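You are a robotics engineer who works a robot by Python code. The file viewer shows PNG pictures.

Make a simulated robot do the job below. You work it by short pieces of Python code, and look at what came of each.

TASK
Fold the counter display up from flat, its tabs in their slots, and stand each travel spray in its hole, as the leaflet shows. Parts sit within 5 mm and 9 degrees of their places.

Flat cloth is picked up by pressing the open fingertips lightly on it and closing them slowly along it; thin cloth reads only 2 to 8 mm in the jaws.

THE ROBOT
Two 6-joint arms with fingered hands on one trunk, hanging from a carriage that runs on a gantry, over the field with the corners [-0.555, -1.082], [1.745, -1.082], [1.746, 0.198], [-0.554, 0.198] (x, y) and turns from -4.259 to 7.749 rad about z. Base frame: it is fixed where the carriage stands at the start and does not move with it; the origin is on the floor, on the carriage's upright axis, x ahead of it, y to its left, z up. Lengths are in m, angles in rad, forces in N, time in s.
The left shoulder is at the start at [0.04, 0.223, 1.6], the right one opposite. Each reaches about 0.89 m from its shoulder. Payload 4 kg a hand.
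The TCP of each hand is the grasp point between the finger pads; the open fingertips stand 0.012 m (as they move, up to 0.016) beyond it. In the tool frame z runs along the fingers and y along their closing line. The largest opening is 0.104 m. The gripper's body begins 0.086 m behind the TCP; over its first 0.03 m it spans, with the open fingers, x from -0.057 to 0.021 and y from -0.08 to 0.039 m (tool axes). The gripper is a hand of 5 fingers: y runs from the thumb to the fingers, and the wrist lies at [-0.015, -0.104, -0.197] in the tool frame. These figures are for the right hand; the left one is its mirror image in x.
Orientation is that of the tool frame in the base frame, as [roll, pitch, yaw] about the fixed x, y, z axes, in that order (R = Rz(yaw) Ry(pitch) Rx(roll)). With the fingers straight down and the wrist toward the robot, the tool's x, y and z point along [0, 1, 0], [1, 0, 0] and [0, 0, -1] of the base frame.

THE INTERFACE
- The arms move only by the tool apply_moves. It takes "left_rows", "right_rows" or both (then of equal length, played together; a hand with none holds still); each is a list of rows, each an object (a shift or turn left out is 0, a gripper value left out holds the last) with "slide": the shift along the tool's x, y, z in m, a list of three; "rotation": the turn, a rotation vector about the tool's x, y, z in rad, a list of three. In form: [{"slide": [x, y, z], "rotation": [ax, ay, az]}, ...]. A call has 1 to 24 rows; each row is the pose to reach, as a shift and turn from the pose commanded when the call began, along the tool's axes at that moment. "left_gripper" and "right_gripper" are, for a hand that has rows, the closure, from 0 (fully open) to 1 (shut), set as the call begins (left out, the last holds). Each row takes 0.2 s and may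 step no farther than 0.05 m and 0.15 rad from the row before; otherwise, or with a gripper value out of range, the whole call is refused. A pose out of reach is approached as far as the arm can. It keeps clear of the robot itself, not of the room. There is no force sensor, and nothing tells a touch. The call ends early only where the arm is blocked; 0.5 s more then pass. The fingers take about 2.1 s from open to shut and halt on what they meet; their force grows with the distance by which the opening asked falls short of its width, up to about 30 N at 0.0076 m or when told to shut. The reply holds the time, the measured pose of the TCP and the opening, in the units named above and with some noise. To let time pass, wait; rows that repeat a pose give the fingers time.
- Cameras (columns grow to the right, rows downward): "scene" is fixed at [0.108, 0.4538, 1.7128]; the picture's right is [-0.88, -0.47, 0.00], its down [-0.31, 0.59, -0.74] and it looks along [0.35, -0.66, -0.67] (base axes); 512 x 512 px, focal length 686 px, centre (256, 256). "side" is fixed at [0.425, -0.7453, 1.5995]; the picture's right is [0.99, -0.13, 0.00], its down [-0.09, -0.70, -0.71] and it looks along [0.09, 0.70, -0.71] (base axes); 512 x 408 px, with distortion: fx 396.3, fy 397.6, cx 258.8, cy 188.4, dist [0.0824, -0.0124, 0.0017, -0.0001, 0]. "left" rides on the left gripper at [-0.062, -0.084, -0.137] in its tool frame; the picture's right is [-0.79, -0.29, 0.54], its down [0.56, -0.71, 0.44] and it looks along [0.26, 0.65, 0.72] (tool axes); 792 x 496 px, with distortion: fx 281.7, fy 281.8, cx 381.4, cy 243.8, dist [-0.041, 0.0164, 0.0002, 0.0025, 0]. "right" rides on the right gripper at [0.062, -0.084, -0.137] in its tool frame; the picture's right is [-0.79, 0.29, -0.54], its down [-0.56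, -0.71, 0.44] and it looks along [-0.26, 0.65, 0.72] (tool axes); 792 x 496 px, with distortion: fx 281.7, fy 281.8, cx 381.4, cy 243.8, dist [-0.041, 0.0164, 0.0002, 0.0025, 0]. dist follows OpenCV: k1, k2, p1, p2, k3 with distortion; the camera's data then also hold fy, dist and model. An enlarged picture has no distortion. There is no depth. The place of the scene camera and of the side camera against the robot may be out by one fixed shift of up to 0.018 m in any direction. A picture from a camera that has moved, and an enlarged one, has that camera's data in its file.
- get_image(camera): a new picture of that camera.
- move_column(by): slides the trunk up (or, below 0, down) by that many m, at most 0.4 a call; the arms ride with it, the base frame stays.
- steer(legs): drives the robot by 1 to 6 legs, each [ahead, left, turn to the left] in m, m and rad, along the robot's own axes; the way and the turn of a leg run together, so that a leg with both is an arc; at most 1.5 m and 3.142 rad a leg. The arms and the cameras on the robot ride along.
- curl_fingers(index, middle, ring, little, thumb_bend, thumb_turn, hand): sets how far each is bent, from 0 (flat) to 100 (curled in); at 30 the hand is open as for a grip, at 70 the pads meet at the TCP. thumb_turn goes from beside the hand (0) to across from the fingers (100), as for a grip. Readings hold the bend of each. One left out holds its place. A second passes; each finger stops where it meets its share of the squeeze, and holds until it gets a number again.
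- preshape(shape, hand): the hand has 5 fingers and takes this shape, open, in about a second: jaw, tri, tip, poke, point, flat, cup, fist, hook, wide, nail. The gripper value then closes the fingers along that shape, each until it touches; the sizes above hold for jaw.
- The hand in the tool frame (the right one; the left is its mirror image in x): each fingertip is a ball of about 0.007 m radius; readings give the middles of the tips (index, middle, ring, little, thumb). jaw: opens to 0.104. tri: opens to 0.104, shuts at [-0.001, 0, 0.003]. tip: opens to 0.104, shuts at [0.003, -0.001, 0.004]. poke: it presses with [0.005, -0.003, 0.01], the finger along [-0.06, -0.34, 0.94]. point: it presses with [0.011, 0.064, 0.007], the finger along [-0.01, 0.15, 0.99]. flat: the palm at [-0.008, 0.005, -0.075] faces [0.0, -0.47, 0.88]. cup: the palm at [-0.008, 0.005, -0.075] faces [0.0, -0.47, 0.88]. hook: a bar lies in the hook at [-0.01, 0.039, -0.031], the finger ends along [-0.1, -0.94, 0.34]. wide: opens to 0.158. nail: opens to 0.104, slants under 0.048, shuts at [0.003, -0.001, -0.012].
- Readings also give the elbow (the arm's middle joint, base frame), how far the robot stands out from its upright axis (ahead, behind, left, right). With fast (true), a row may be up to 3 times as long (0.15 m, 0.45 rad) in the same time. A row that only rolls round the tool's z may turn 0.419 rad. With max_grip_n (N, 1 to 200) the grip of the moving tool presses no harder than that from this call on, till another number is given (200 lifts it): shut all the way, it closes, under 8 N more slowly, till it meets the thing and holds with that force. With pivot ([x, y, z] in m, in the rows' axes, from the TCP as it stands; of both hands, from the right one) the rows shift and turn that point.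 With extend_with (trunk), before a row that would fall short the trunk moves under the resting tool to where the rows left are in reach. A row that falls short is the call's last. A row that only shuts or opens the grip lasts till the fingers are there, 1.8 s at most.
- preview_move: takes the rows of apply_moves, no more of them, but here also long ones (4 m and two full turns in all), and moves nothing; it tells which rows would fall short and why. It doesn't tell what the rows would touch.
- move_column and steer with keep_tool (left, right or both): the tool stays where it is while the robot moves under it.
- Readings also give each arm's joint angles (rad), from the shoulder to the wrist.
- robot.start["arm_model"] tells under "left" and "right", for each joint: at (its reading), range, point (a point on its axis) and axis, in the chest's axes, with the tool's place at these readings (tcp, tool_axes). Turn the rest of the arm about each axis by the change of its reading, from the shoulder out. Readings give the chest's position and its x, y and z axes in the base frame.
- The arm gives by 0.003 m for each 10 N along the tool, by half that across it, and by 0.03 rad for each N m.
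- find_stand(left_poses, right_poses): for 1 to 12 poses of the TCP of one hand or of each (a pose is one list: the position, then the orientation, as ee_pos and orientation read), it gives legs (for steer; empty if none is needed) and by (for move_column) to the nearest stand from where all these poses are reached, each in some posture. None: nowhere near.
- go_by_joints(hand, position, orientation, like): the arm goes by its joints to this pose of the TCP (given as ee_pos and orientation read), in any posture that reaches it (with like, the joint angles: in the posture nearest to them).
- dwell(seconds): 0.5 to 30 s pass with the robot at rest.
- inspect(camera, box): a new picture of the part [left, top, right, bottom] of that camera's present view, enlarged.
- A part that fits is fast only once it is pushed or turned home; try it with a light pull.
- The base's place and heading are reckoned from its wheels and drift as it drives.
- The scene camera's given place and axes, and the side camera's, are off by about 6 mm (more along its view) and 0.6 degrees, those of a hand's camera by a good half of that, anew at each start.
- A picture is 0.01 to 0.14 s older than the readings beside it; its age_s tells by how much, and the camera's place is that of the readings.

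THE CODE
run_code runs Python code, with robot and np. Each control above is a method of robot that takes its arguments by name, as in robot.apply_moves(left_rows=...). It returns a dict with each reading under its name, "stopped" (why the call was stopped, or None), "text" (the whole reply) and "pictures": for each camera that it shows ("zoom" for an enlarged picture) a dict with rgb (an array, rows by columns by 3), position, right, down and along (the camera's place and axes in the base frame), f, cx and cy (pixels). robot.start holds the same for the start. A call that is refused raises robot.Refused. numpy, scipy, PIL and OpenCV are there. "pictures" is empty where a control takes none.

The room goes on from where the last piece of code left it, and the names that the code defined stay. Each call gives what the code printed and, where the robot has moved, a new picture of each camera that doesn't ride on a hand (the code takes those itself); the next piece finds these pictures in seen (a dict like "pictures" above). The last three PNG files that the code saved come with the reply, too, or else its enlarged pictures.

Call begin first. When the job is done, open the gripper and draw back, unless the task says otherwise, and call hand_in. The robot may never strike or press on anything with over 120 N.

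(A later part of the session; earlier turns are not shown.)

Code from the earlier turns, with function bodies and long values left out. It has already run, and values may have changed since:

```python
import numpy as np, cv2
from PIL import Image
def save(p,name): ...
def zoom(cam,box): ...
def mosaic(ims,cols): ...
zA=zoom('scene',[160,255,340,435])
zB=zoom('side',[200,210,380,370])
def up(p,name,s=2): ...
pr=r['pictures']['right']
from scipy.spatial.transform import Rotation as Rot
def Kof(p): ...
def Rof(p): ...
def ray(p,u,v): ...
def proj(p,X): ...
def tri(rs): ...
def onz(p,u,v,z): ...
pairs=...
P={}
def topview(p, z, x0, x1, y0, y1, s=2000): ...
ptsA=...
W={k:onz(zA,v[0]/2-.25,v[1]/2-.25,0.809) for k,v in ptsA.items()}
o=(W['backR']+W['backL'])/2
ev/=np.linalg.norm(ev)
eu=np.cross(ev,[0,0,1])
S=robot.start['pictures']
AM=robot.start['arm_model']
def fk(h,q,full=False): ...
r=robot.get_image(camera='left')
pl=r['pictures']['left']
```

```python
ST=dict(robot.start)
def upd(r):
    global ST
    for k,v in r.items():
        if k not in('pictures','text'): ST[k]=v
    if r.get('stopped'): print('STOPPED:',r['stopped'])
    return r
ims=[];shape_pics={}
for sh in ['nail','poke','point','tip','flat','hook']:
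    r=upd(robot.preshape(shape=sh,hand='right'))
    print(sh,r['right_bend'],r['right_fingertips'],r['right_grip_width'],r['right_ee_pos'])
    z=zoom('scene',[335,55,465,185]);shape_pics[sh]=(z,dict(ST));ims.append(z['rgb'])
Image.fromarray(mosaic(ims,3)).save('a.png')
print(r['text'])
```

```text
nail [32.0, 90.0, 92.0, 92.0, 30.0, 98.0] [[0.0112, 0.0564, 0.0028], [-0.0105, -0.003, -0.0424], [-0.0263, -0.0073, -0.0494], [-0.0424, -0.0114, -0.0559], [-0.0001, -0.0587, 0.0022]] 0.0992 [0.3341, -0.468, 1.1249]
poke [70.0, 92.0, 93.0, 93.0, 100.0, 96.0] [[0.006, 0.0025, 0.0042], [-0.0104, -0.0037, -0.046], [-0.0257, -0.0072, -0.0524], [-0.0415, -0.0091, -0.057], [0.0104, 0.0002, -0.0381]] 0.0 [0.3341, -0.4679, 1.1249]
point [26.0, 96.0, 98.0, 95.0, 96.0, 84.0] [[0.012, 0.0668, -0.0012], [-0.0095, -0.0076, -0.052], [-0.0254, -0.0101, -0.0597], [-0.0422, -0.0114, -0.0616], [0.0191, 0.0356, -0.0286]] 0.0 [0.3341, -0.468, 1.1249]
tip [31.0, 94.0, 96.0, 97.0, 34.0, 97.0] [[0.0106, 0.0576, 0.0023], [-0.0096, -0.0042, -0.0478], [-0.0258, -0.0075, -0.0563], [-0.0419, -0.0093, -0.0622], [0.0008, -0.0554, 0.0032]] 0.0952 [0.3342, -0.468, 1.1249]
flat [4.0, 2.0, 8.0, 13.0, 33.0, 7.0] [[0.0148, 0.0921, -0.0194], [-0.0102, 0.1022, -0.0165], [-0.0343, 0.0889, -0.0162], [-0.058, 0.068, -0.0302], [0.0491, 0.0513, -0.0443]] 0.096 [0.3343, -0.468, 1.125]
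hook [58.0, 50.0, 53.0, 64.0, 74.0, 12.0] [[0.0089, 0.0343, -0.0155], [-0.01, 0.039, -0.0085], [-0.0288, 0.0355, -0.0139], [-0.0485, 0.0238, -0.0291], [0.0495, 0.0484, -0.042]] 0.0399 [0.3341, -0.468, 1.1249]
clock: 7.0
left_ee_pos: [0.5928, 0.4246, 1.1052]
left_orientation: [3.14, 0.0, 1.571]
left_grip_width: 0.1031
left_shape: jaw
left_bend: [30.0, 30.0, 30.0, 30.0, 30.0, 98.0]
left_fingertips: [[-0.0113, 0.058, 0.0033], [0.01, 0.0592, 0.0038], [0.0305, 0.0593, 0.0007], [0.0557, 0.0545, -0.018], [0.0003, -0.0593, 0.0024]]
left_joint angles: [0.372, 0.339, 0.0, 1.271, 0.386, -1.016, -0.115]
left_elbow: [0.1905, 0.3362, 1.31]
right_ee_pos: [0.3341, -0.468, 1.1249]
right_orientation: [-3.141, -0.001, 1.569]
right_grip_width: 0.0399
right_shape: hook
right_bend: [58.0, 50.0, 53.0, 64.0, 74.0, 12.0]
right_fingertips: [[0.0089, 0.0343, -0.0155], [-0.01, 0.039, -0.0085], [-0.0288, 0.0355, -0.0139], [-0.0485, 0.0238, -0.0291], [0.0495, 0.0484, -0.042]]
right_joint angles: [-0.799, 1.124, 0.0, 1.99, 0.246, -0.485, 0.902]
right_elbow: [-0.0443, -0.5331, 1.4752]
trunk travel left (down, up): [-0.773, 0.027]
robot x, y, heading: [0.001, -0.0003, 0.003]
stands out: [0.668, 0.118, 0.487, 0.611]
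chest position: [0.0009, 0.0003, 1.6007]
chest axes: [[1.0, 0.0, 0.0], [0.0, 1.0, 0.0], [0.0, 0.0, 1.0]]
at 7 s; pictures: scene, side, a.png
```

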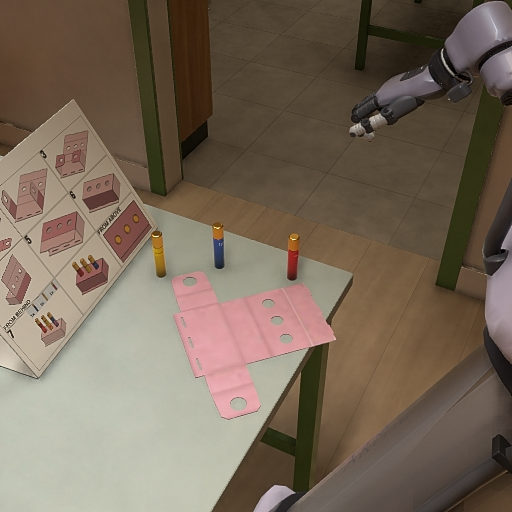

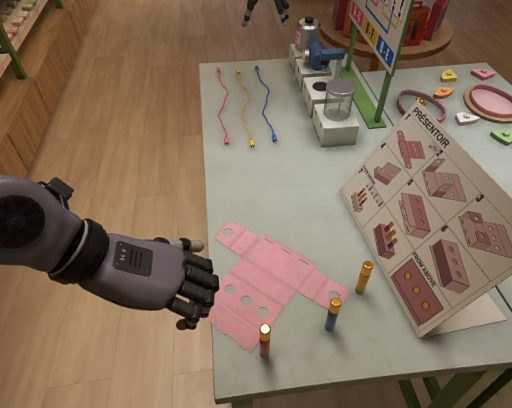

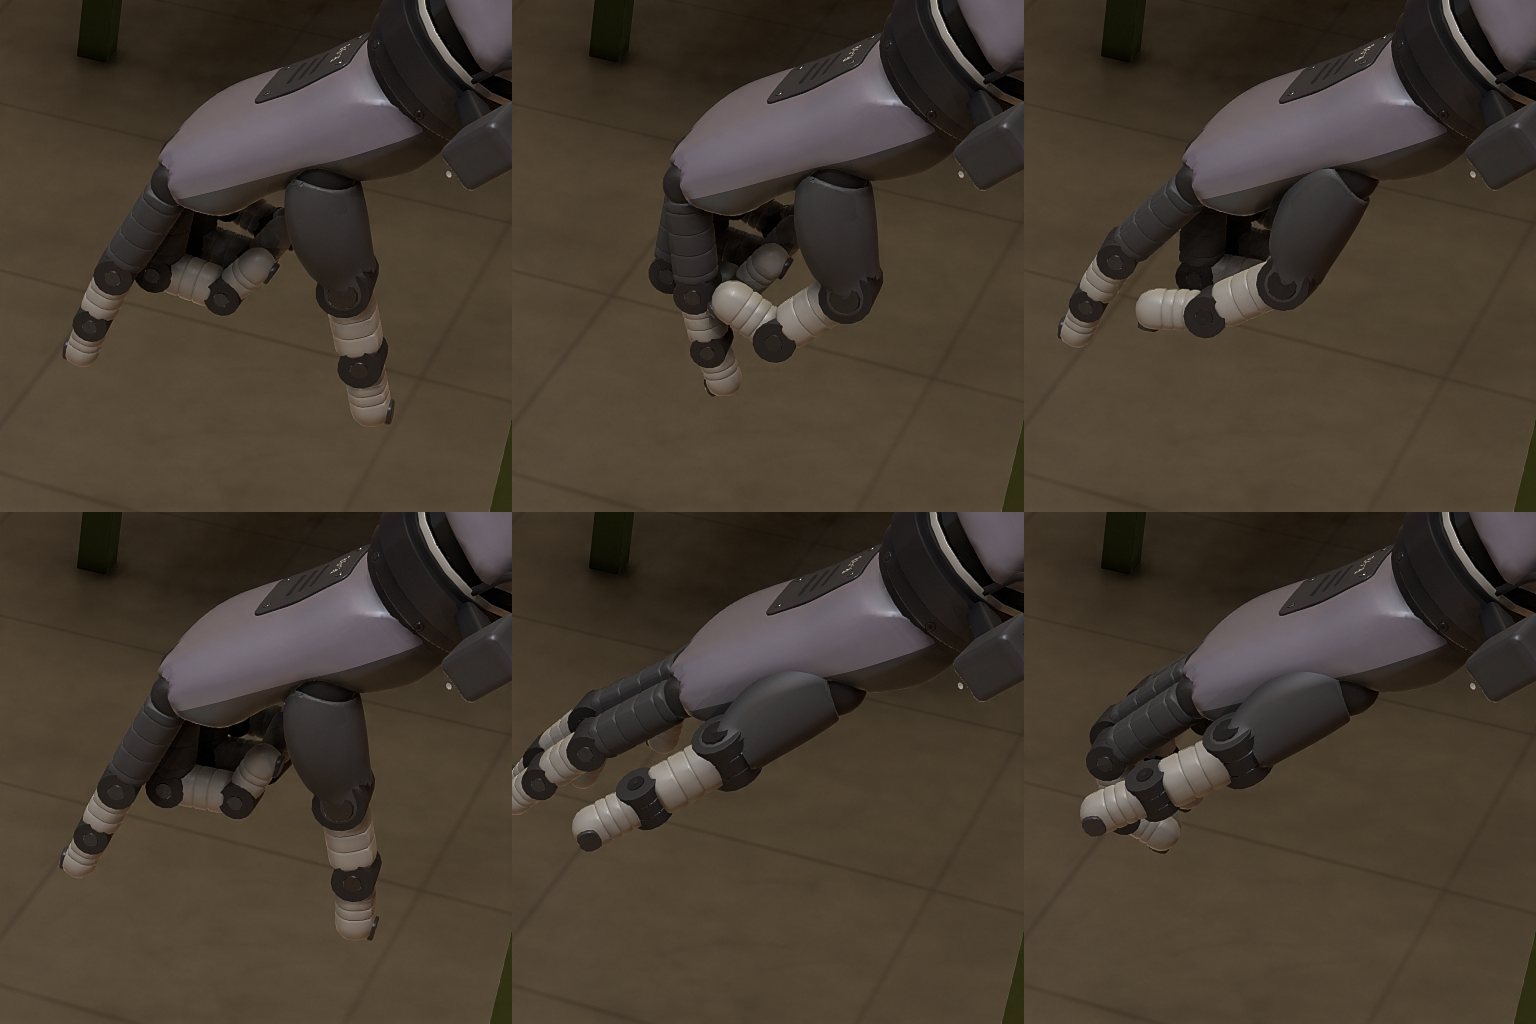

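```python
def Rm(o): return Rot.from_euler('xyz',o).as_matrix()
def meas(h): return np.array(ST[h+'_ee_pos'],float),Rm(ST[h+'_orientation'])
CMD={h:meas(h) for h in('left','right')}
def sync(h=None):
    for k in([h] if h else('left','right')): CMD[k]=meas(k)
def tips(h):
    p,R=meas(h); return p+np.array(ST[h+'_fingertips'])@R.T
def play(L=None,Rr=None,lg=None,rg=None,**kw):
    """lists of absolute poses (p,R), one per row"""
    n=len(L if L is not None else Rr);i=0;r=None
    while i<n:
        a=dict(kw);last={}
        for h,PP,g in(('left',L,lg),('right',Rr,rg)):
            if PP is None: continue
            p0,R0=CMD[h];rows=[]
            for p,R in PP[i:i+24]:
                rows.append({'slide':[float(x) for x in R0.T@(p-p0)],'rotation':[float(x) for x in Rot.from_matrix(R0.T@R).as_rotvec()]})
            a[h+'_rows']=rows;last[h]=PP[i:i+24][-1]
            if g is not None and i==0: a[h+'_gripper']=float(g)
        r=upd(robot.apply_moves(**a))
        bad=False
        for h in last:
            pm,Rm_=meas(h);e=np.linalg.norm(pm-last[h][0]);er=Rot.from_matrix(Rm_.T@last[h][1]).magnitude()
            if e>.004 or er>.04: print('  off',h,(pm-last[h][0])*1000,round(er,3))
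            CMD[h]=(np.array(last[h][0]),np.array(last[h][1]))
        if r.get('stopped'):
            print(r['text'][:400])
            for h in last: sync(h)
            return r
        i+=24
    return r
def interp(a,b,n):
    rv=Rot.from_matrix(a[1].T@b[1]).as_rotvec()
    return [(a[0]+(b[0]-a[0])*t,a[1]@Rot.from_rotvec(rv*t).as_matrix()) for t in np.arange(1,n+1)/n]
def nsteps(a,b,ds,da): return max(1,int(np.ceil(max(np.linalg.norm(b[0]-a[0])/ds,Rot.from_matrix(a[1].T@b[1]).magnitude()/da))))
def path(h,wps,ds=.03,da=.12):
    out=[];a=CMD[h]
    for b in wps:
        out+=interp(a,b,nsteps(a,b,ds,da));a=b
    return out
def go(h,wps,ds=.03,da=.12,g=None,**kw):
    if isinstance(wps,tuple): wps=[wps]
    PP=path(h,wps,ds,da)
    return play(L=PP,lg=g,**kw) if h=='left' else play(Rr=PP,rg=g,**kw)
def grip(h,g,n=1,**kw):
    PP=[CMD[h]]*n
    return play(L=PP,lg=g,**kw) if h=='left' else play(Rr=PP,rg=g,**kw)
ims=[]
upd(robot.preshape(shape='nail',hand='right'));upd(robot.dwell(seconds=1))
for g in [.55,.75,1]:
    r=grip('right',g,3); print(g,r['right_bend'],r['right_fingertips'],r['right_grip_width']);ims.append(zoom('scene',[335,55,465,185])['rgb'])
grip('right',0,3)
for c in [dict(index=0,middle=100,ring=100,little=100,thumb_bend=0,thumb_turn=0),dict(index=30,middle=100,ring=100,little=100,thumb_bend=60,thumb_turn=0),dict(index=50,middle=100,ring=100,little=100,thumb_bend=0,thumb_turn=100)]:
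    upd(robot.curl_fingers(hand='right',**c));r=upd(robot.dwell(seconds=1.5)); print(c,r['right_bend'],r['right_fingertips']);ims.append(zoom('scene',[325,55,455,185])['rgb'])
Image.fromarray(mosaic(ims,3)).save('a.png')
```

```text
0.55 [62.0, 93.0, 95.0, 96.0, 39.0, 100.0] [[0.0094, 0.0294, -0.012], [-0.01, -0.0038, -0.0472], [-0.0249, -0.0057, -0.0559], [-0.0415, -0.0102, -0.0623], [0.0012, -0.0309, -0.0129]] 0.0473
0.75 [71.0, 93.0, 95.0, 96.0, 50.0, 100.0] [[0.0078, 0.0185, -0.012], [-0.01, -0.0038, -0.0472], [-0.0263, -0.0068, -0.0548], [-0.0415, -0.0102, -0.0623], [0.0013, -0.0206, -0.0124]] 0.0249
1 [78.0, 95.0, 97.0, 98.0, 59.0, 100.0] [[0.0058, -0.0025, -0.0148], [-0.0094, -0.0038, -0.0514], [-0.026, -0.0071, -0.0592], [-0.0419, -0.0093, -0.0652], [-0.0028, -0.0012, -0.0158]] 0.0
{'index': 0, 'middle': 100, 'ring': 100, 'little': 100, 'thumb_bend': 0, 'thumb_turn': 0} [0.0, 100.0, 100.0, 100.0, 16.0, 0.0] [[0.0153, 0.0963, -0.0248], [-0.01, -0.0077, -0.0565], [-0.0258, -0.0089, -0.0629], [-0.0429, -0.0116, -0.0667], [0.1077, -0.041, -0.0865]]
{'index': 30, 'middle': 100, 'ring': 100, 'little': 100, 'thumb_bend': 60, 'thumb_turn': 0} [30.0, 100.0, 100.0, 100.0, 40.0, 0.0] [[0.0103, 0.0586, 0.0028], [-0.01, -0.0077, -0.0565], [-0.0258, -0.0089, -0.0629], [-0.0429, -0.0116, -0.0667], [0.0927, 0.0076, -0.0647]]
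{'index': 50, 'middle': 100, 'ring': 100, 'little': 100, 'thumb_bend': 0, 'thumb_turn': 100} [50.0, 100.0, 100.0, 100.0, 5.0, 94.0] [[0.0094, 0.0326, 0.0044], [-0.01, -0.0077, -0.0565], [-0.0258, -0.0089, -0.0629], [-0.0429, -0.0116, -0.0667], [0.0036, -0.0765, -0.0061]]
at 24 s; pictures: scene, side, a.png
```

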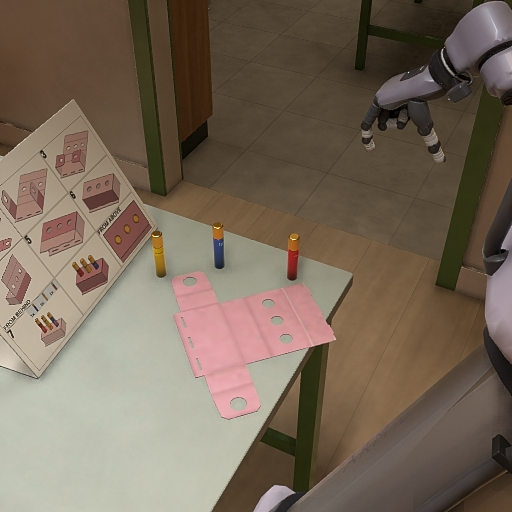

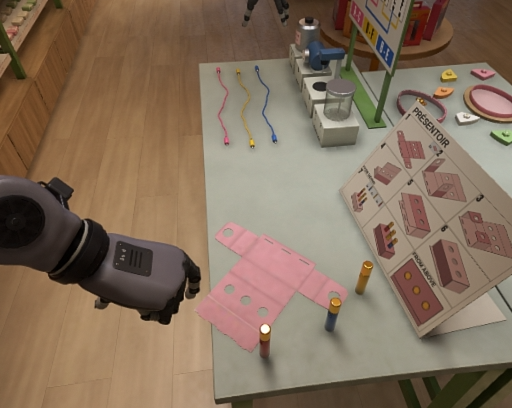

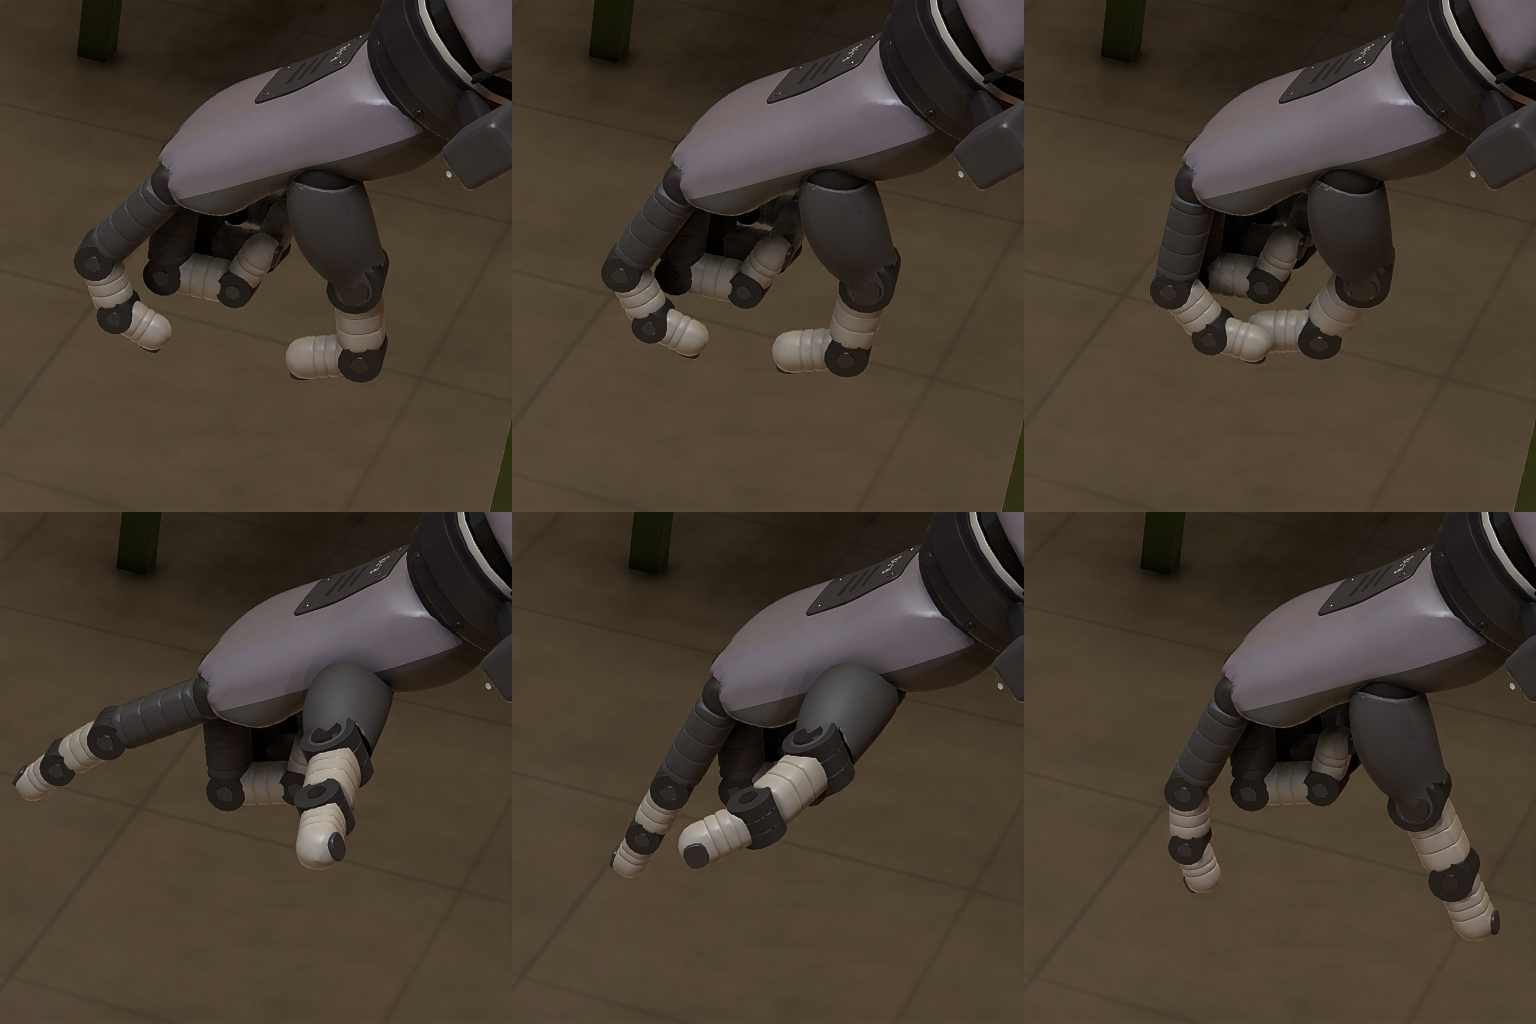

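```python
zz=zoom('scene',[325,55,455,185])
p,R=meas('right')
def ontool(z,u,v,xt):
    o,d=ray(z,u,v);o=R.T@(o-p);d=R.T@d;return o+d*(xt-o[0])/d[0]
ref=ontool(zz,31,270+2,.0153);print('tip0',ref,'true',[0.0153,0.0963,-0.0248]);off=np.array([0.0153,0.0963,-0.0248])-ref
for n,(u,v,xt) in dict(dip=(58,256,.015),pip=(106,228,.014),mcp=(203,182,.013),midpip=(226,280,-.01),middip=(295,275,-.01),cam=(505,170,.062),tip30=(629-512,862-512,.0103),pip30=(668-512,792-512,.012),mcp30=(714-512,692-512,.013),thumbmcp=(1416-1024,808-512,.004),thumbip=(1450-1024,882-512,.004),thumbtip=(1474-1024,920-512,.0036),thumbbase=(1392-1024,700-512,.004),flange=(460,60,-.015)).items(): print(n,ontool(zz,u,v,xt)+off)
from scipy.optimize import least_squares
def chest():
    return np.array(ST['chest position'],float),Rot.from_euler('z',ST['robot x, y, heading'][2]-0.003).as_matrix()
def ik(h,pose,q0=None,ch=None):
    cp,cR=ch if ch is not None else chest()
    pt=cR.T@(pose[0]-cp);Rt=cR.T@pose[1]
    q0=np.array(ST[h+'_joint angles'] if q0 is None else q0,float);idx=[0,1,3,4,5,6]
    rg=np.array(AM[h]['range'])[idx]
    def f(x):
        q=np.zeros(7);q[idx]=x;a,b=fk(h,q)
        return np.r_[(a-pt),.2*Rot.from_matrix(b@Rt.T).as_rotvec()]
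    s=least_squares(f,np.clip(q0[idx],rg[:,0]+1e-3,rg[:,1]-1e-3),bounds=(rg[:,0],rg[:,1]),xtol=1e-5,ftol=1e-8)
    q=np.zeros(7);q[idx]=s.x;return q,np.linalg.norm(s.fun)
R0=np.array([[0,1,0],[1,0,0],[0,0,-1.]])
def ori(yaw=0,pitch=0,roll=0):
    """deg; yaw about z; pitch>0 tips the fingers further down (wrist up); roll about the ahead axis"""
    return Rot.from_euler('ZYX',[yaw,pitch,roll],degrees=True).as_matrix()@R0
def at(tip_tool,X,R): return (np.array(X,float)-R@np.array(tip_tool),R)
I0={'right':np.array([.0153,.0963,-.0248]),'left':np.array([-.0153,.0963,-.0248])}
for cx,cz in[(0,1.45),(0,1.3),(-.15,1.4),(-.15,1.25),(-.25,1.25)]:
    print('chest',cx,cz)
    for yaw,pitch in[(0,10),(0,-25),(30,10),(30,-25),(60,10),(90,10),(-30,10)]:
        q,e=ik('right',at(I0['right'],[.39,-.05,.82],ori(yaw,pitch)),ch=(np.array([cx,0,cz]),np.eye(3)));print('  ',yaw,pitch,q.round(2),round(e,4))
```

```text
tip0 [ 0.0153  0.1141 -0.0083] true [0.0153, 0.0963, -0.0248]
dip [ 0.015   0.0854 -0.0351]
pip [ 0.014   0.0668 -0.0525]
mcp [ 0.013   0.03   -0.0821]
midpip [-0.01    0.0222 -0.0286]
middip [-0.01   -0.0054 -0.0387]
cam [ 0.062  -0.0906 -0.1425]
tip30 [0.0103 0.0578 0.0037]
pip30 [ 0.012   0.0443 -0.0341]
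mcp30 [ 0.013   0.0305 -0.0828]
thumbmcp [ 0.004  -0.0479 -0.0489]
thumbip [ 0.004  -0.0664 -0.0209]
thumbtip [ 0.0036 -0.0785 -0.0068]
thumbbase [ 0.004  -0.0314 -0.0912]
flange [-0.015  -0.0523 -0.1399]
chest 0 1.45
   0 10 [-0.36 -0.4   0.    1.61 -0.17 -0.8  -0.15] 0.0455
   0 -25 [-0.44 -0.31  0.    1.47  1.48  0.02 -1.79] 0.0125
   30 10 [-0.31 -0.37  0.    1.68 -0.06 -0.97 -0.68] 0.0
   30 -25 [-0.34 -0.07  0.    1.43  1.36 -0.45 -1.68] 0.0
   60 10 [-0.12 -0.19  0.    1.59  0.24 -1.25 -1.14] 0.0
   90 10 [-1.15  2.57  0.    2.16  1.39  0.31 -0.4 ] 0.2433
   -30 10 [-0.27 -0.4   0.    1.43 -0.33 -0.79  0.5 ] 0.0967
chest 0 1.3
   0 10 [-0.38 -0.4   0.    2.16  0.03 -1.39 -0.25] 0.0861
   0 -25 [-0.7  -0.36  0.    1.86  2.67  0.   -3.  ] 0.0257
   30 10 [-0.3  -0.4   0.    2.16  0.03 -1.51 -0.72] 0.0306
   30 -25 [-0.55 -0.25  0.    2.04  0.71 -0.72 -1.11] 0.0
   60 10 [-1.15  2.57  0.    2.15 -0.87 -0.4   2.42] 0.1098
   90 10 [-1.15  2.57  0.    2.1   1.09  0.39 -0.08] 0.1249
   -30 10 [-0.3  -0.4   0.    2.03 -0.05 -1.44  0.29] 0.1406
chest -0.15 1.4
   0 10 [ 0.04 -0.4   0.    1.4  -0.33 -1.    0.03] 0.0291
   0 -25 [-0.13 -0.19  0.    1.31  2.49  0.11 -2.67] 0.0
   30 10 [ 0.09 -0.3   0.    1.45 -0.07 -1.13 -0.54] 0.0
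   30 -25 [-0.03 -0.11  0.    1.32  0.94 -0.5  -1.24] 0.0
   60 10 [ 0.31 -0.15  0.    1.24  0.27 -1.31 -1.06] 0.0
   90 10 [-1.15  2.57  0.    1.93  1.12  0.43 -0.1 ] 0.246
   -30 10 [ 0.18 -0.4   0.    1.14 -0.47 -1.04  0.7 ] 0.0767
chest -0.15 1.25
   0 10 [ 0.13 -0.4   0.    1.83 -0.17 -1.57 -0.08] 0.0648
   0 -25 [-0.25 -0.4   0.    1.81  0.24 -0.5  -0.57] 0.055
   30 10 [ 0.16 -0.4   0.    1.84 -0.14 -1.6  -0.57] 0.0073
   30 -25 [-0.14 -0.24  0.    1.87  0.47 -0.86 -0.82] 0.0
   60 10 [-1.15  2.57  0.    1.93  1.24  0.56  0.31] 0.1427
   90 10 [-1.15  2.57  0.    1.82  0.96  0.61  0.12] 0.1572
   -30 10 [ 0.25 -0.4   0.    1.61 -0.26 -1.63  0.49] 0.115
chest -0.25 1.25
   0 10 [ 0.39 -0.4   0.    1.45 -0.3  -1.42  0.05] 0.0339
   0 -25 [ 0.06 -0.4   0.    1.41 -0.33 -0.38 -0.02] 0.0315
   30 10 [ 0.42 -0.31  0.    1.47 -0.08 -1.48 -0.47] 0.0
   30 -25 [ 0.15 -0.18  0.    1.55  0.48 -0.8  -0.76] 0.0
   60 10 [ 0.64 -0.14  0.    1.19  0.27 -1.57 -0.94] 0.0
   90 10 [-1.15  2.57  0.    1.69  0.98  0.68  0.13] 0.2099
   -30 10 [ 0.55 -0.4   0.    1.14 -0.38 -1.47  0.66] 0.08
at 24 s; pictures: 057_zoom.png
```

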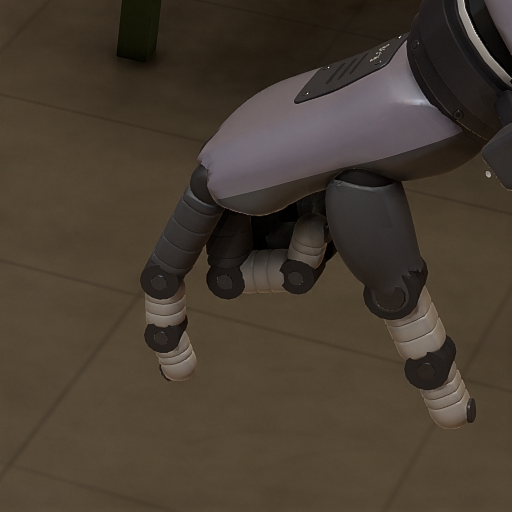

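```python
def chk(h,PP,ch=None,q0=None,every=1,show=True):
    q=q0;Q=[];E=[]
    for P_ in PP[::every]+[PP[-1]]:
        q,e=ik(h,P_,q,ch);Q.append(q);E.append(e)
    Q=np.array(Q);Q0=np.vstack([np.array(ST[h+'_joint angles']) if q0 is None else q0,Q])
    if show: print(h,'maxerr %.4f'%max(E),'maxstep %.2f'%np.abs(np.diff(Q0,axis=0)).max(),'qend',Q[-1].round(2),'min|q6| %.2f'%np.abs(Q[:,5]).min(),'q2min %.2f'%Q[:,1].min())
    return max(E),Q
def snap(cam): return robot.get_image(camera=cam)['pictures'][cam]
upd(robot.preshape(shape='jaw',hand='right'))
wl=[(np.array([.36,.33,1.2]),ori(-20,0))];wr=[(np.array([.36,-.33,1.2]),ori(20,0))]
chk('left',path('left',wl));chk('right',path('right',wr))
go('left',wl);go('right',wr)
r=upd(robot.move_column(by=-.15));sync();print(r['chest position'],r['left_ee_pos'],r['right_ee_pos'])
for w in [(np.array([.50,-.30,1.0]),ori(20,10)),(np.array([.58,-.22,1.0]),ori(60,15)),(np.array([.42,-.28,.93]),ori(20,-5))]:
    chk('right',path('right',[w]))
```

```text
left maxerr 0.0000 maxstep 0.17 qend [-0.46  0.78  0.    2.36  0.57 -1.08  0.2 ] min|q6| 1.07 q2min 0.36
right maxerr 0.0000 maxstep 0.15 qend [-0.46  0.79  0.    2.36  0.57 -1.08  0.21] min|q6| 0.54 q2min 0.79
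[-0.0009, 0.0001, 1.4509] [0.3597, 0.3297, 1.0514] [0.3596, -0.3301, 1.0508]
right maxerr 0.0000 maxstep 0.19 qend [ 0.21  0.17  0.    1.77  0.32 -1.53 -0.29] min|q6| 1.27 q2min 0.17
right maxerr 0.0000 maxstep 0.24 qend [ 0.59 -0.02  0.    1.25  0.31 -1.64 -0.98] min|q6| 1.29 q2min -0.02
right maxerr 0.0000 maxstep 0.21 qend [-0.22  0.2   0.    1.94  0.41 -1.01 -0.32] min|q6| 1.01 q2min 0.20
at 32 s; pictures: scene, side
```

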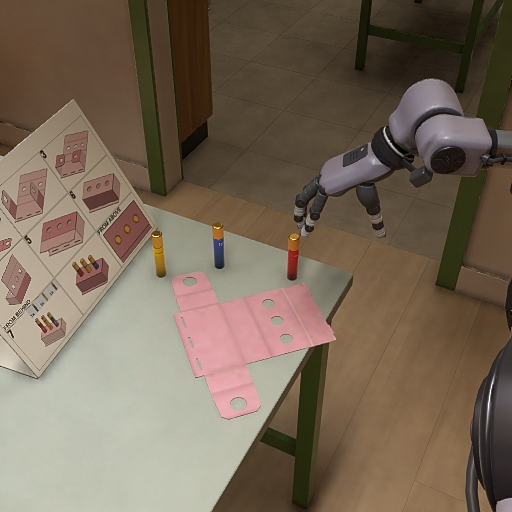

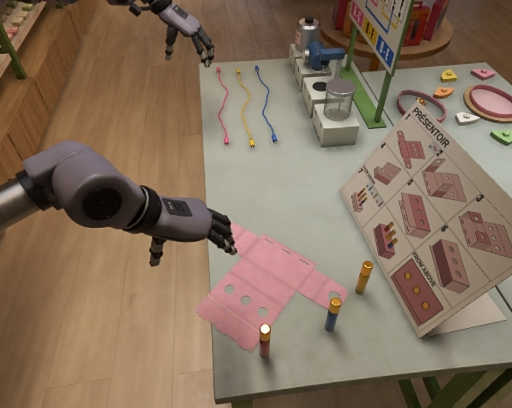

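```python
CAL=[]
def rec(h):
    p=snap(h);CAL.append((h,p,meas(h)));return p
ims=[]
for w in [(np.array([.50,-.30,1.0]),ori(20,10)),(np.array([.58,-.22,1.0]),ori(60,15)),(np.array([.54,-.33,1.08]),ori(10,25)),(np.array([.42,-.28,.94]),ori(20,-5)),(np.array([.33,-.28,.90]),ori(30,-15))]:
    go('right',w);upd(robot.dwell(seconds=.5));ims.append(rec('right')['rgb']);print(ST['chest position'],ST['right_ee_pos'])
Image.fromarray(mosaic(ims,2)).save('a.png')
z=zoom('right',[60,60,400,273]);up(z,'b.png')
```

```text
[-0.0009, 0.0001, 1.4509] [0.4987, -0.3001, 1.0008]
[-0.0009, 0.0001, 1.4509] [0.5805, -0.2202, 0.9995]
[-0.0009, 0.0001, 1.4509] [0.5405, -0.3307, 1.0806]
[-0.0009, 0.0001, 1.4509] [0.42, -0.2796, 0.9386]
[-0.0009, 0.0001, 1.4509] [0.329, -0.2797, 0.9015]
at 42 s; pictures: scene, side, a.png, b.png
```

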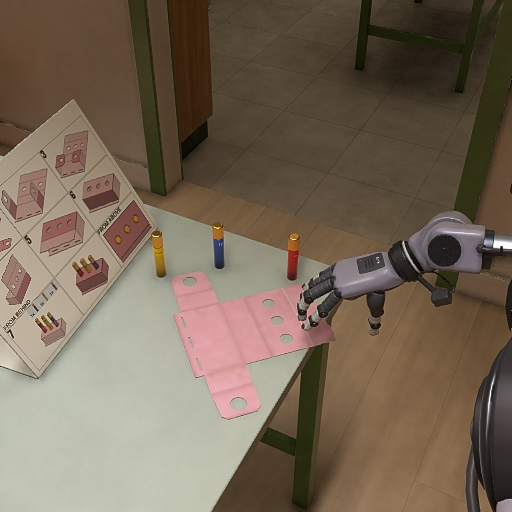

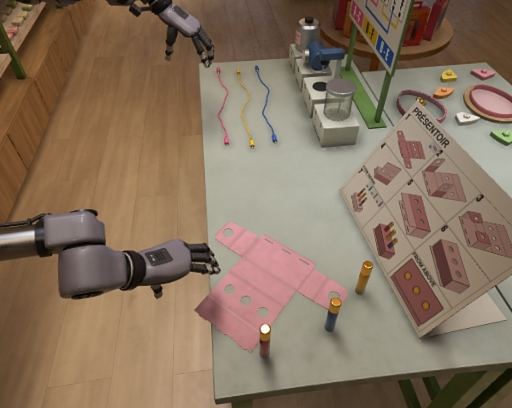

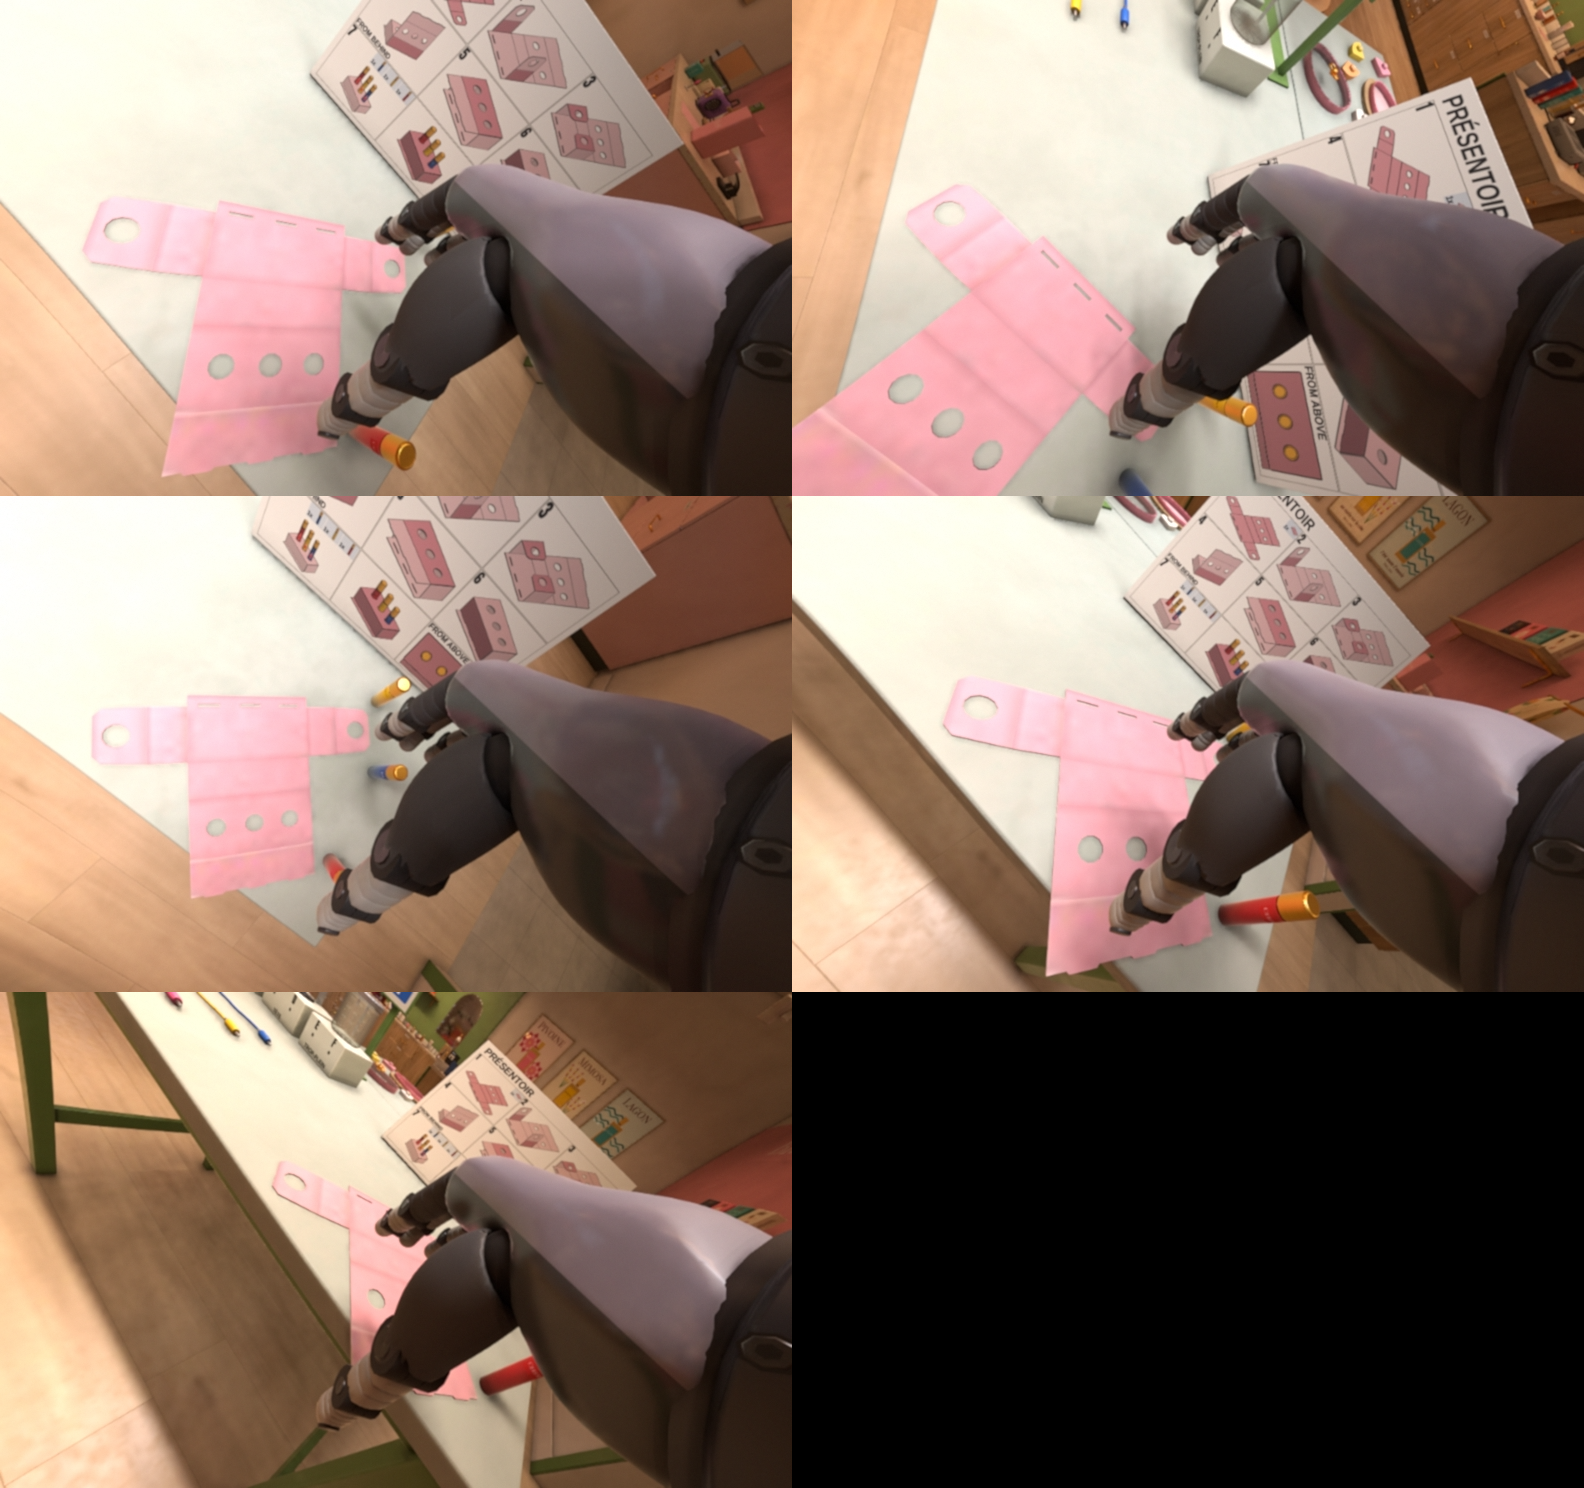

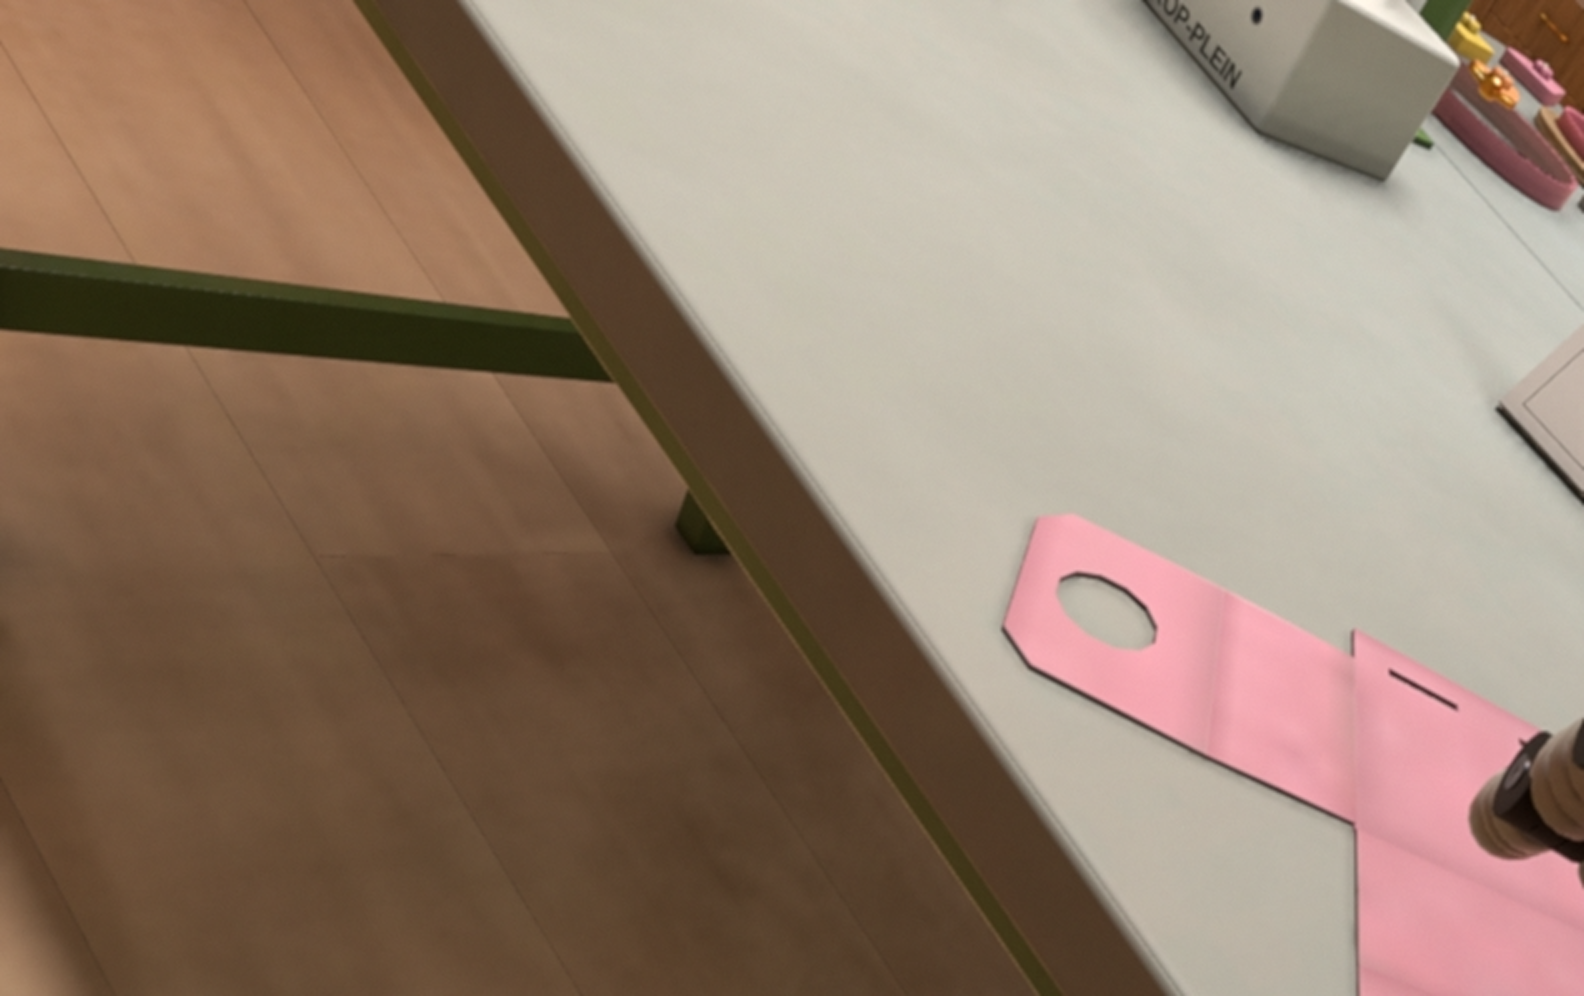

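```python
go('right',[(np.array([.30,-.42,1.05]),ori(15,0))])
ims=[]
for w in [(np.array([.45,.05,1.02]),ori(-40,10)),(np.array([.50,-.04,.98]),ori(-35,10)),(np.array([.56,-.06,1.04]),ori(-45,25)),(np.array([.42,-.08,.93]),ori(-50,0))]:
    e,_=chk('left',path('left',[w]))
    if e<.002:
        go('left',w);upd(robot.dwell(seconds=.5));ims.append(rec('left')['rgb'])
Image.fromarray(mosaic(ims,2)).save('a.png')
go('left',[(np.array([.33,.25,1.05]),ori(-20,0))])
```

```text
off right [  9.1  44.5 -46.7] 0.115
left maxerr 0.0416 maxstep 0.28 qend [ 0.2  -0.4   0.    1.8   0.04 -1.69 -0.67] min|q6| 1.33 q2min -0.40
left maxerr 0.0726 maxstep 0.28 qend [ 0.4  -0.4   0.    1.31  0.11 -1.42 -0.53] min|q6| 1.32 q2min -0.40
left maxerr 0.0640 maxstep 0.81 qend [ 1.23 -0.4   0.    0.03  0.19 -1.2  -0.46] min|q6| 1.20 q2min -0.40
left maxerr 0.0827 maxstep 0.25 qend [ 0.1  -0.4   0.    1.49  0.42 -1.3  -0.99] min|q6| 1.27 q2min -0.40
Traceback (most recent call last):
  File "code12", line 8, in <module>
    Image.fromarray(mosaic(ims,2)).save('a.png')
                    ~~~~~~^^^^^^^
  File "code2", line 5, in mosaic
    h=max(i.shape[0] for i in ims); w=max(i.shape[1] for i in ims)
ValueError: max() iterable argument is empty
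at 44 s; pictures: scene, side
```

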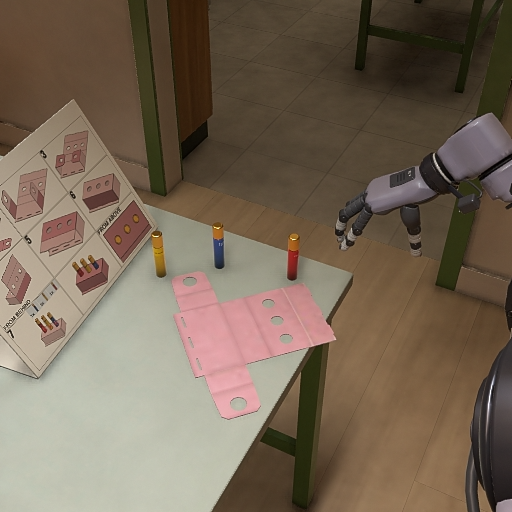

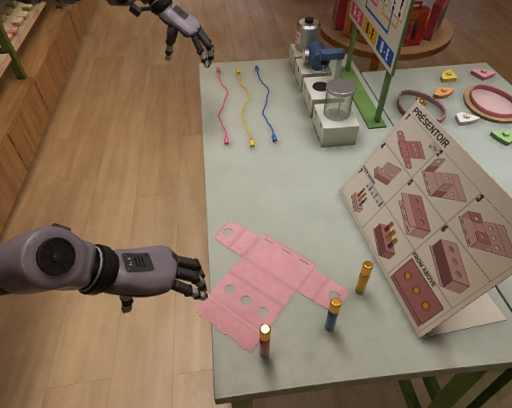

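```python
print(ST['right_joint angles'],ST['right_ee_pos'])
a=meas('right');r=upd(robot.apply_moves(right_rows=[{'slide':[0,0,0]}]));print(r['text'][:50],ST['right_ee_pos']-a[0],ST['right_joint angles']);sync('right')
_play=play
class Bad(Exception): pass
def play(L=None,Rr=None,lg=None,rg=None,check=True,**kw):
    if check:
        for h,PP in(('left',L),('right',Rr)):
            if PP is not None:
                e,Q=chk(h,PP,show=False)
                if e>.002: chk(h,PP);raise Bad(h+' unreachable')
    n=len(L if L is not None else Rr);r=None
    for i in range(0,n,24):
        r=_play(L=None if L is None else L[i:i+24],Rr=None if Rr is None else Rr[i:i+24],lg=lg if i==0 else None,rg=rg if i==0 else None,**kw)
        extra=[l for l in r['text'].split('\n') if not l.startswith(('clock','left_','right_','trunk','robot x','stands','chest'))]
        if extra: print('MSG',extra)
        if r.get('stopped'): raise Bad('stopped')
        for h,PP in(('left',L),('right',Rr)):
            if PP is not None and np.linalg.norm(meas(h)[0]-CMD[h][0])>.012: sync(h);raise Bad(h+' fell short')
    return r
# ---- blank model (mm)
D=dict(lip=87,hw=75,s0=1.5,s1=72,sh=42.5,fl=52.5,bh=46.5,td=75,fh=43.7,tab=2.3)
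def circ(c,r,n=12,ph=0): return [(c[0]+r*np.cos(ph+2*np.pi*i/n),c[1]+r*np.sin(ph+2*np.pi*i/n)) for i in range(n)]
def rect(u0,u1,v0,v1): return [(u0,v0),(u1,v0),(u1,v1),(u0,v1)]
def panels(D=D):
    hw=D['hw'];v1=hw+D['sh'];v2=v1+D['fl'];u1=-D['bh'];u2=u1-D['td'];u3=u2-D['fh'];s0,s1=D['s0'],D['s1'];t=D['tab']
    Pn={'base':(rect(0,D['lip'],-hw,hw),[rect(72.3,76,c-12.7,c+12.7) for c in(-50,0,50)])}
    for n,s in(('L',1),('R',-1)):
        Pn['w'+n]=([(s0,s*hw),(s1,s*hw),(s1,s*v1),(s0,s*v1)],[])
        Pn['f'+n]=([(s0,s*v1),(s1,s*v1),(s1-3,s*(v2-8)),(s1-11.5,s*v2),(s0+11.5,s*v2),(s0+3,s*(v2-8))],[circ((36.7,s*147.5),13.2)])
    Pn['back']=(rect(u1,0,-hw,hw),[])
    Pn['top']=(rect(u2,u1,-hw,hw),[circ((-84,c),11.5) for c in(-45,0,45)])
    fr=[(u2,-hw),(u2,hw),(u3,hw)]
    for c in(50,0,-50): fr+=[(u3,c+12),(u3-t,c+10.5),(u3-t,c-10.5),(u3,c-12)]
    Pn['front']=(fr+[(u3,-hw)],[])
    return Pn
ANG=['wL','fL','wR','fR','back','top','front']
def frames(s,D=D):
    """s: x,y,z,th(deg),+angles(deg); returns transforms blank mm -> base m"""
    def H(pt,ax,a):
        R=Rot.from_rotvec(np.array(ax,float)*np.radians(a)).as_matrix();T=np.eye(4);T[:3,:3]=R;pt=np.array(pt,float);T[:3,3]=pt-R@pt;return T
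    B=np.eye(4);B[:3,:3]=Rot.from_euler('ZYX',[s['th'],s.get('pit',0),s.get('rol',0)],degrees=True).as_matrix()*.001;B[:3,3]=[s['x'],s['y'],s['z']]
    F={'base':B};hw=D['hw']
    for n,sg in(('L',1),('R',-1)):
        F['w'+n]=B@H([0,sg*hw,0],[sg,0,0],s.get('w'+n,0));F['f'+n]=F['w'+n]@H([0,sg*(hw+D['sh']),0],[sg,0,0],s.get('f'+n,0))
    F['back']=B@H([0,0,0],[0,1,0],s.get('back',0));F['top']=F['back']@H([-D['bh'],0,0],[0,1,0],s.get('top',0));F['front']=F['top']@H([-D['bh']-D['td'],0,0],[0,1,0],s.get('front',0))
    return F
def X3(T,pts):
    pts=np.atleast_2d(np.array(pts,float))
    if pts.shape[1]==2: pts=np.c_[pts,np.zeros(len(pts))]
    return pts@T[:3,:3].T+T[:3,3]
def samples(D=D,step=5):
    out=[];Pn=panels(D)
    for n,(poly,holes) in Pn.items():
        for k,pl in enumerate([poly]+holes):
            pl=np.array(pl,float);area=np.sum(pl[:,0]*np.roll(pl[:,1],-1)-pl[:,1]*np.roll(pl[:,0],-1))
            if k>0 and n=='base': continue
            for a,b in zip(pl,np.roll(pl,-1,0)):
                L=np.linalg.norm(b-a)
                if L<5: continue
                t=(b-a)/L;nr=np.array([t[1],-t[0]])*np.sign(area)*(1 if k==0 else -1);m=max(1,int(L/step))
                for i in range(m): out.append((n,a+(b-a)*(i+.5)/m,nr))
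    return out
def pink(rgb):
    f=np.asarray(rgb).astype(np.float32);return ((f[...,0]+f[...,2])/2-f[...,1])/(f.mean(-1)+20)*100
COR={k:np.zeros(6) for k in('scene','side','left','right')}
def cor(p,cam,c=None):
    c=COR[cam] if c is None else c;R=Rof(p);R2=R@Rot.from_rotvec(c[3:]).as_matrix()
    q=dict(p);q['position']=np.array(p['position'])+R@c[:3];q['right'],q['down'],q['along']=R2.T;return q
from scipy.ndimage import map_coordinates
def mpts(s,SM,D=D):
    F=frames(s,D);names=np.array([a[0] for a in SM]);uv=np.array([a[1] for a in SM]);nr=np.array([a[2] for a in SM])
    X=np.zeros((len(SM),3));X2=X.copy()
    for n in set(names):
        m=names==n;X[m]=X3(F[n],uv[m]);X2[m]=X3(F[n],uv[m]+nr[m]*.5)
    return X,X2
def findedges(p,s,SM,rng=8):
    X,X2=mpts(s,SM);a=proj(p,X);n=proj(p,X2)-a;n/=np.linalg.norm(n,axis=1)[:,None]+1e-9
    M=cv2.GaussianBlur(pink(p['rgb']),(0,0),.8);H,W_=M.shape
    ts=np.arange(-rng-3,rng+3.01,.5);pp=a[:,None,:]+n[:,None,:]*ts[None,:,None]
    v=map_coordinates(M,[pp[...,1],pp[...,0]],order=1,mode='nearest')
    ok=(a[:,0]>4)&(a[:,0]<W_-5)&(a[:,1]>4)&(a[:,1]<H-5)&(((X-p['position'])@p['along'])>.02)
    res=[]
    for i in np.where(ok)[0]:
        g=v[i,:-12]-v[i,12:];j=np.argmax(g-.05*np.abs(ts[6:-6]));hi=v[i,j];lo=v[i,j+12]
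        if hi<8 or lo>3.5 or hi-lo<7: continue
        mid=(hi+lo)/2;seg=v[i,j:j+13];k=np.argmax(seg<mid);t=ts[j+k-1]+.5*(seg[k-1]-mid)/(seg[k-1]-seg[k]+1e-9)
        res.append((i,*(a[i]+n[i]*t),*n[i]))
    return np.array(res).reshape(-1,5)
def draw(p,s,sc=1,col=(0,255,255),pts=None):
    im=cv2.resize(np.asarray(p['rgb']),None,fx=sc,fy=sc,interpolation=cv2.INTER_CUBIC).copy()
    if s is not None:
        F=frames(s)
        for n,(poly,holes) in panels().items():
            for pl in [poly]+holes:
                X=X3(F[n],pl)
                if ((X-p['position'])@p['along']).min()<.02: continue
                q=(proj(p,X)+.5)*sc-.5;cv2.polylines(im,[np.round(q*16).astype(np.int32)],True,col,1,cv2.LINE_AA,4)
    if pts is not None:
        for q in (proj(p,np.array(pts))+.5)*sc-.5:
            if np.abs(q).max()<5000: cv2.circle(im,tuple(np.round(q).astype(int).tolist()),3,(255,0,0),-1)
    return im
SM=samples()
s0=dict(x=.5185,y=-.2405,z=.809,th=47.1)
zA2=zoom('scene',[160,255,340,435]);zB2=zoom('side',[190,210,370,370])
views=[('scene',zA2),('side',zB2),('right',pr)]+[(h,p) for h,p,_ in CAL]
Image.fromarray(mosaic([draw(p,s0) for c,p in views],3)).save('a.png')
```

```text
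[-0.977, 1.208, 0.0, 2.143, -0.044, -0.319, 0.983] [0.3091, -0.3755, 1.0033]
clock: 44.3
left_ee_pos: [0.3598, 0.3293, 1.051]
l [ 0.0001  0.     -0.0001] [-0.976, 1.208, 0.0, 2.143, -0.042, -0.318, 0.981]
at 44 s; pictures: scene, side
```

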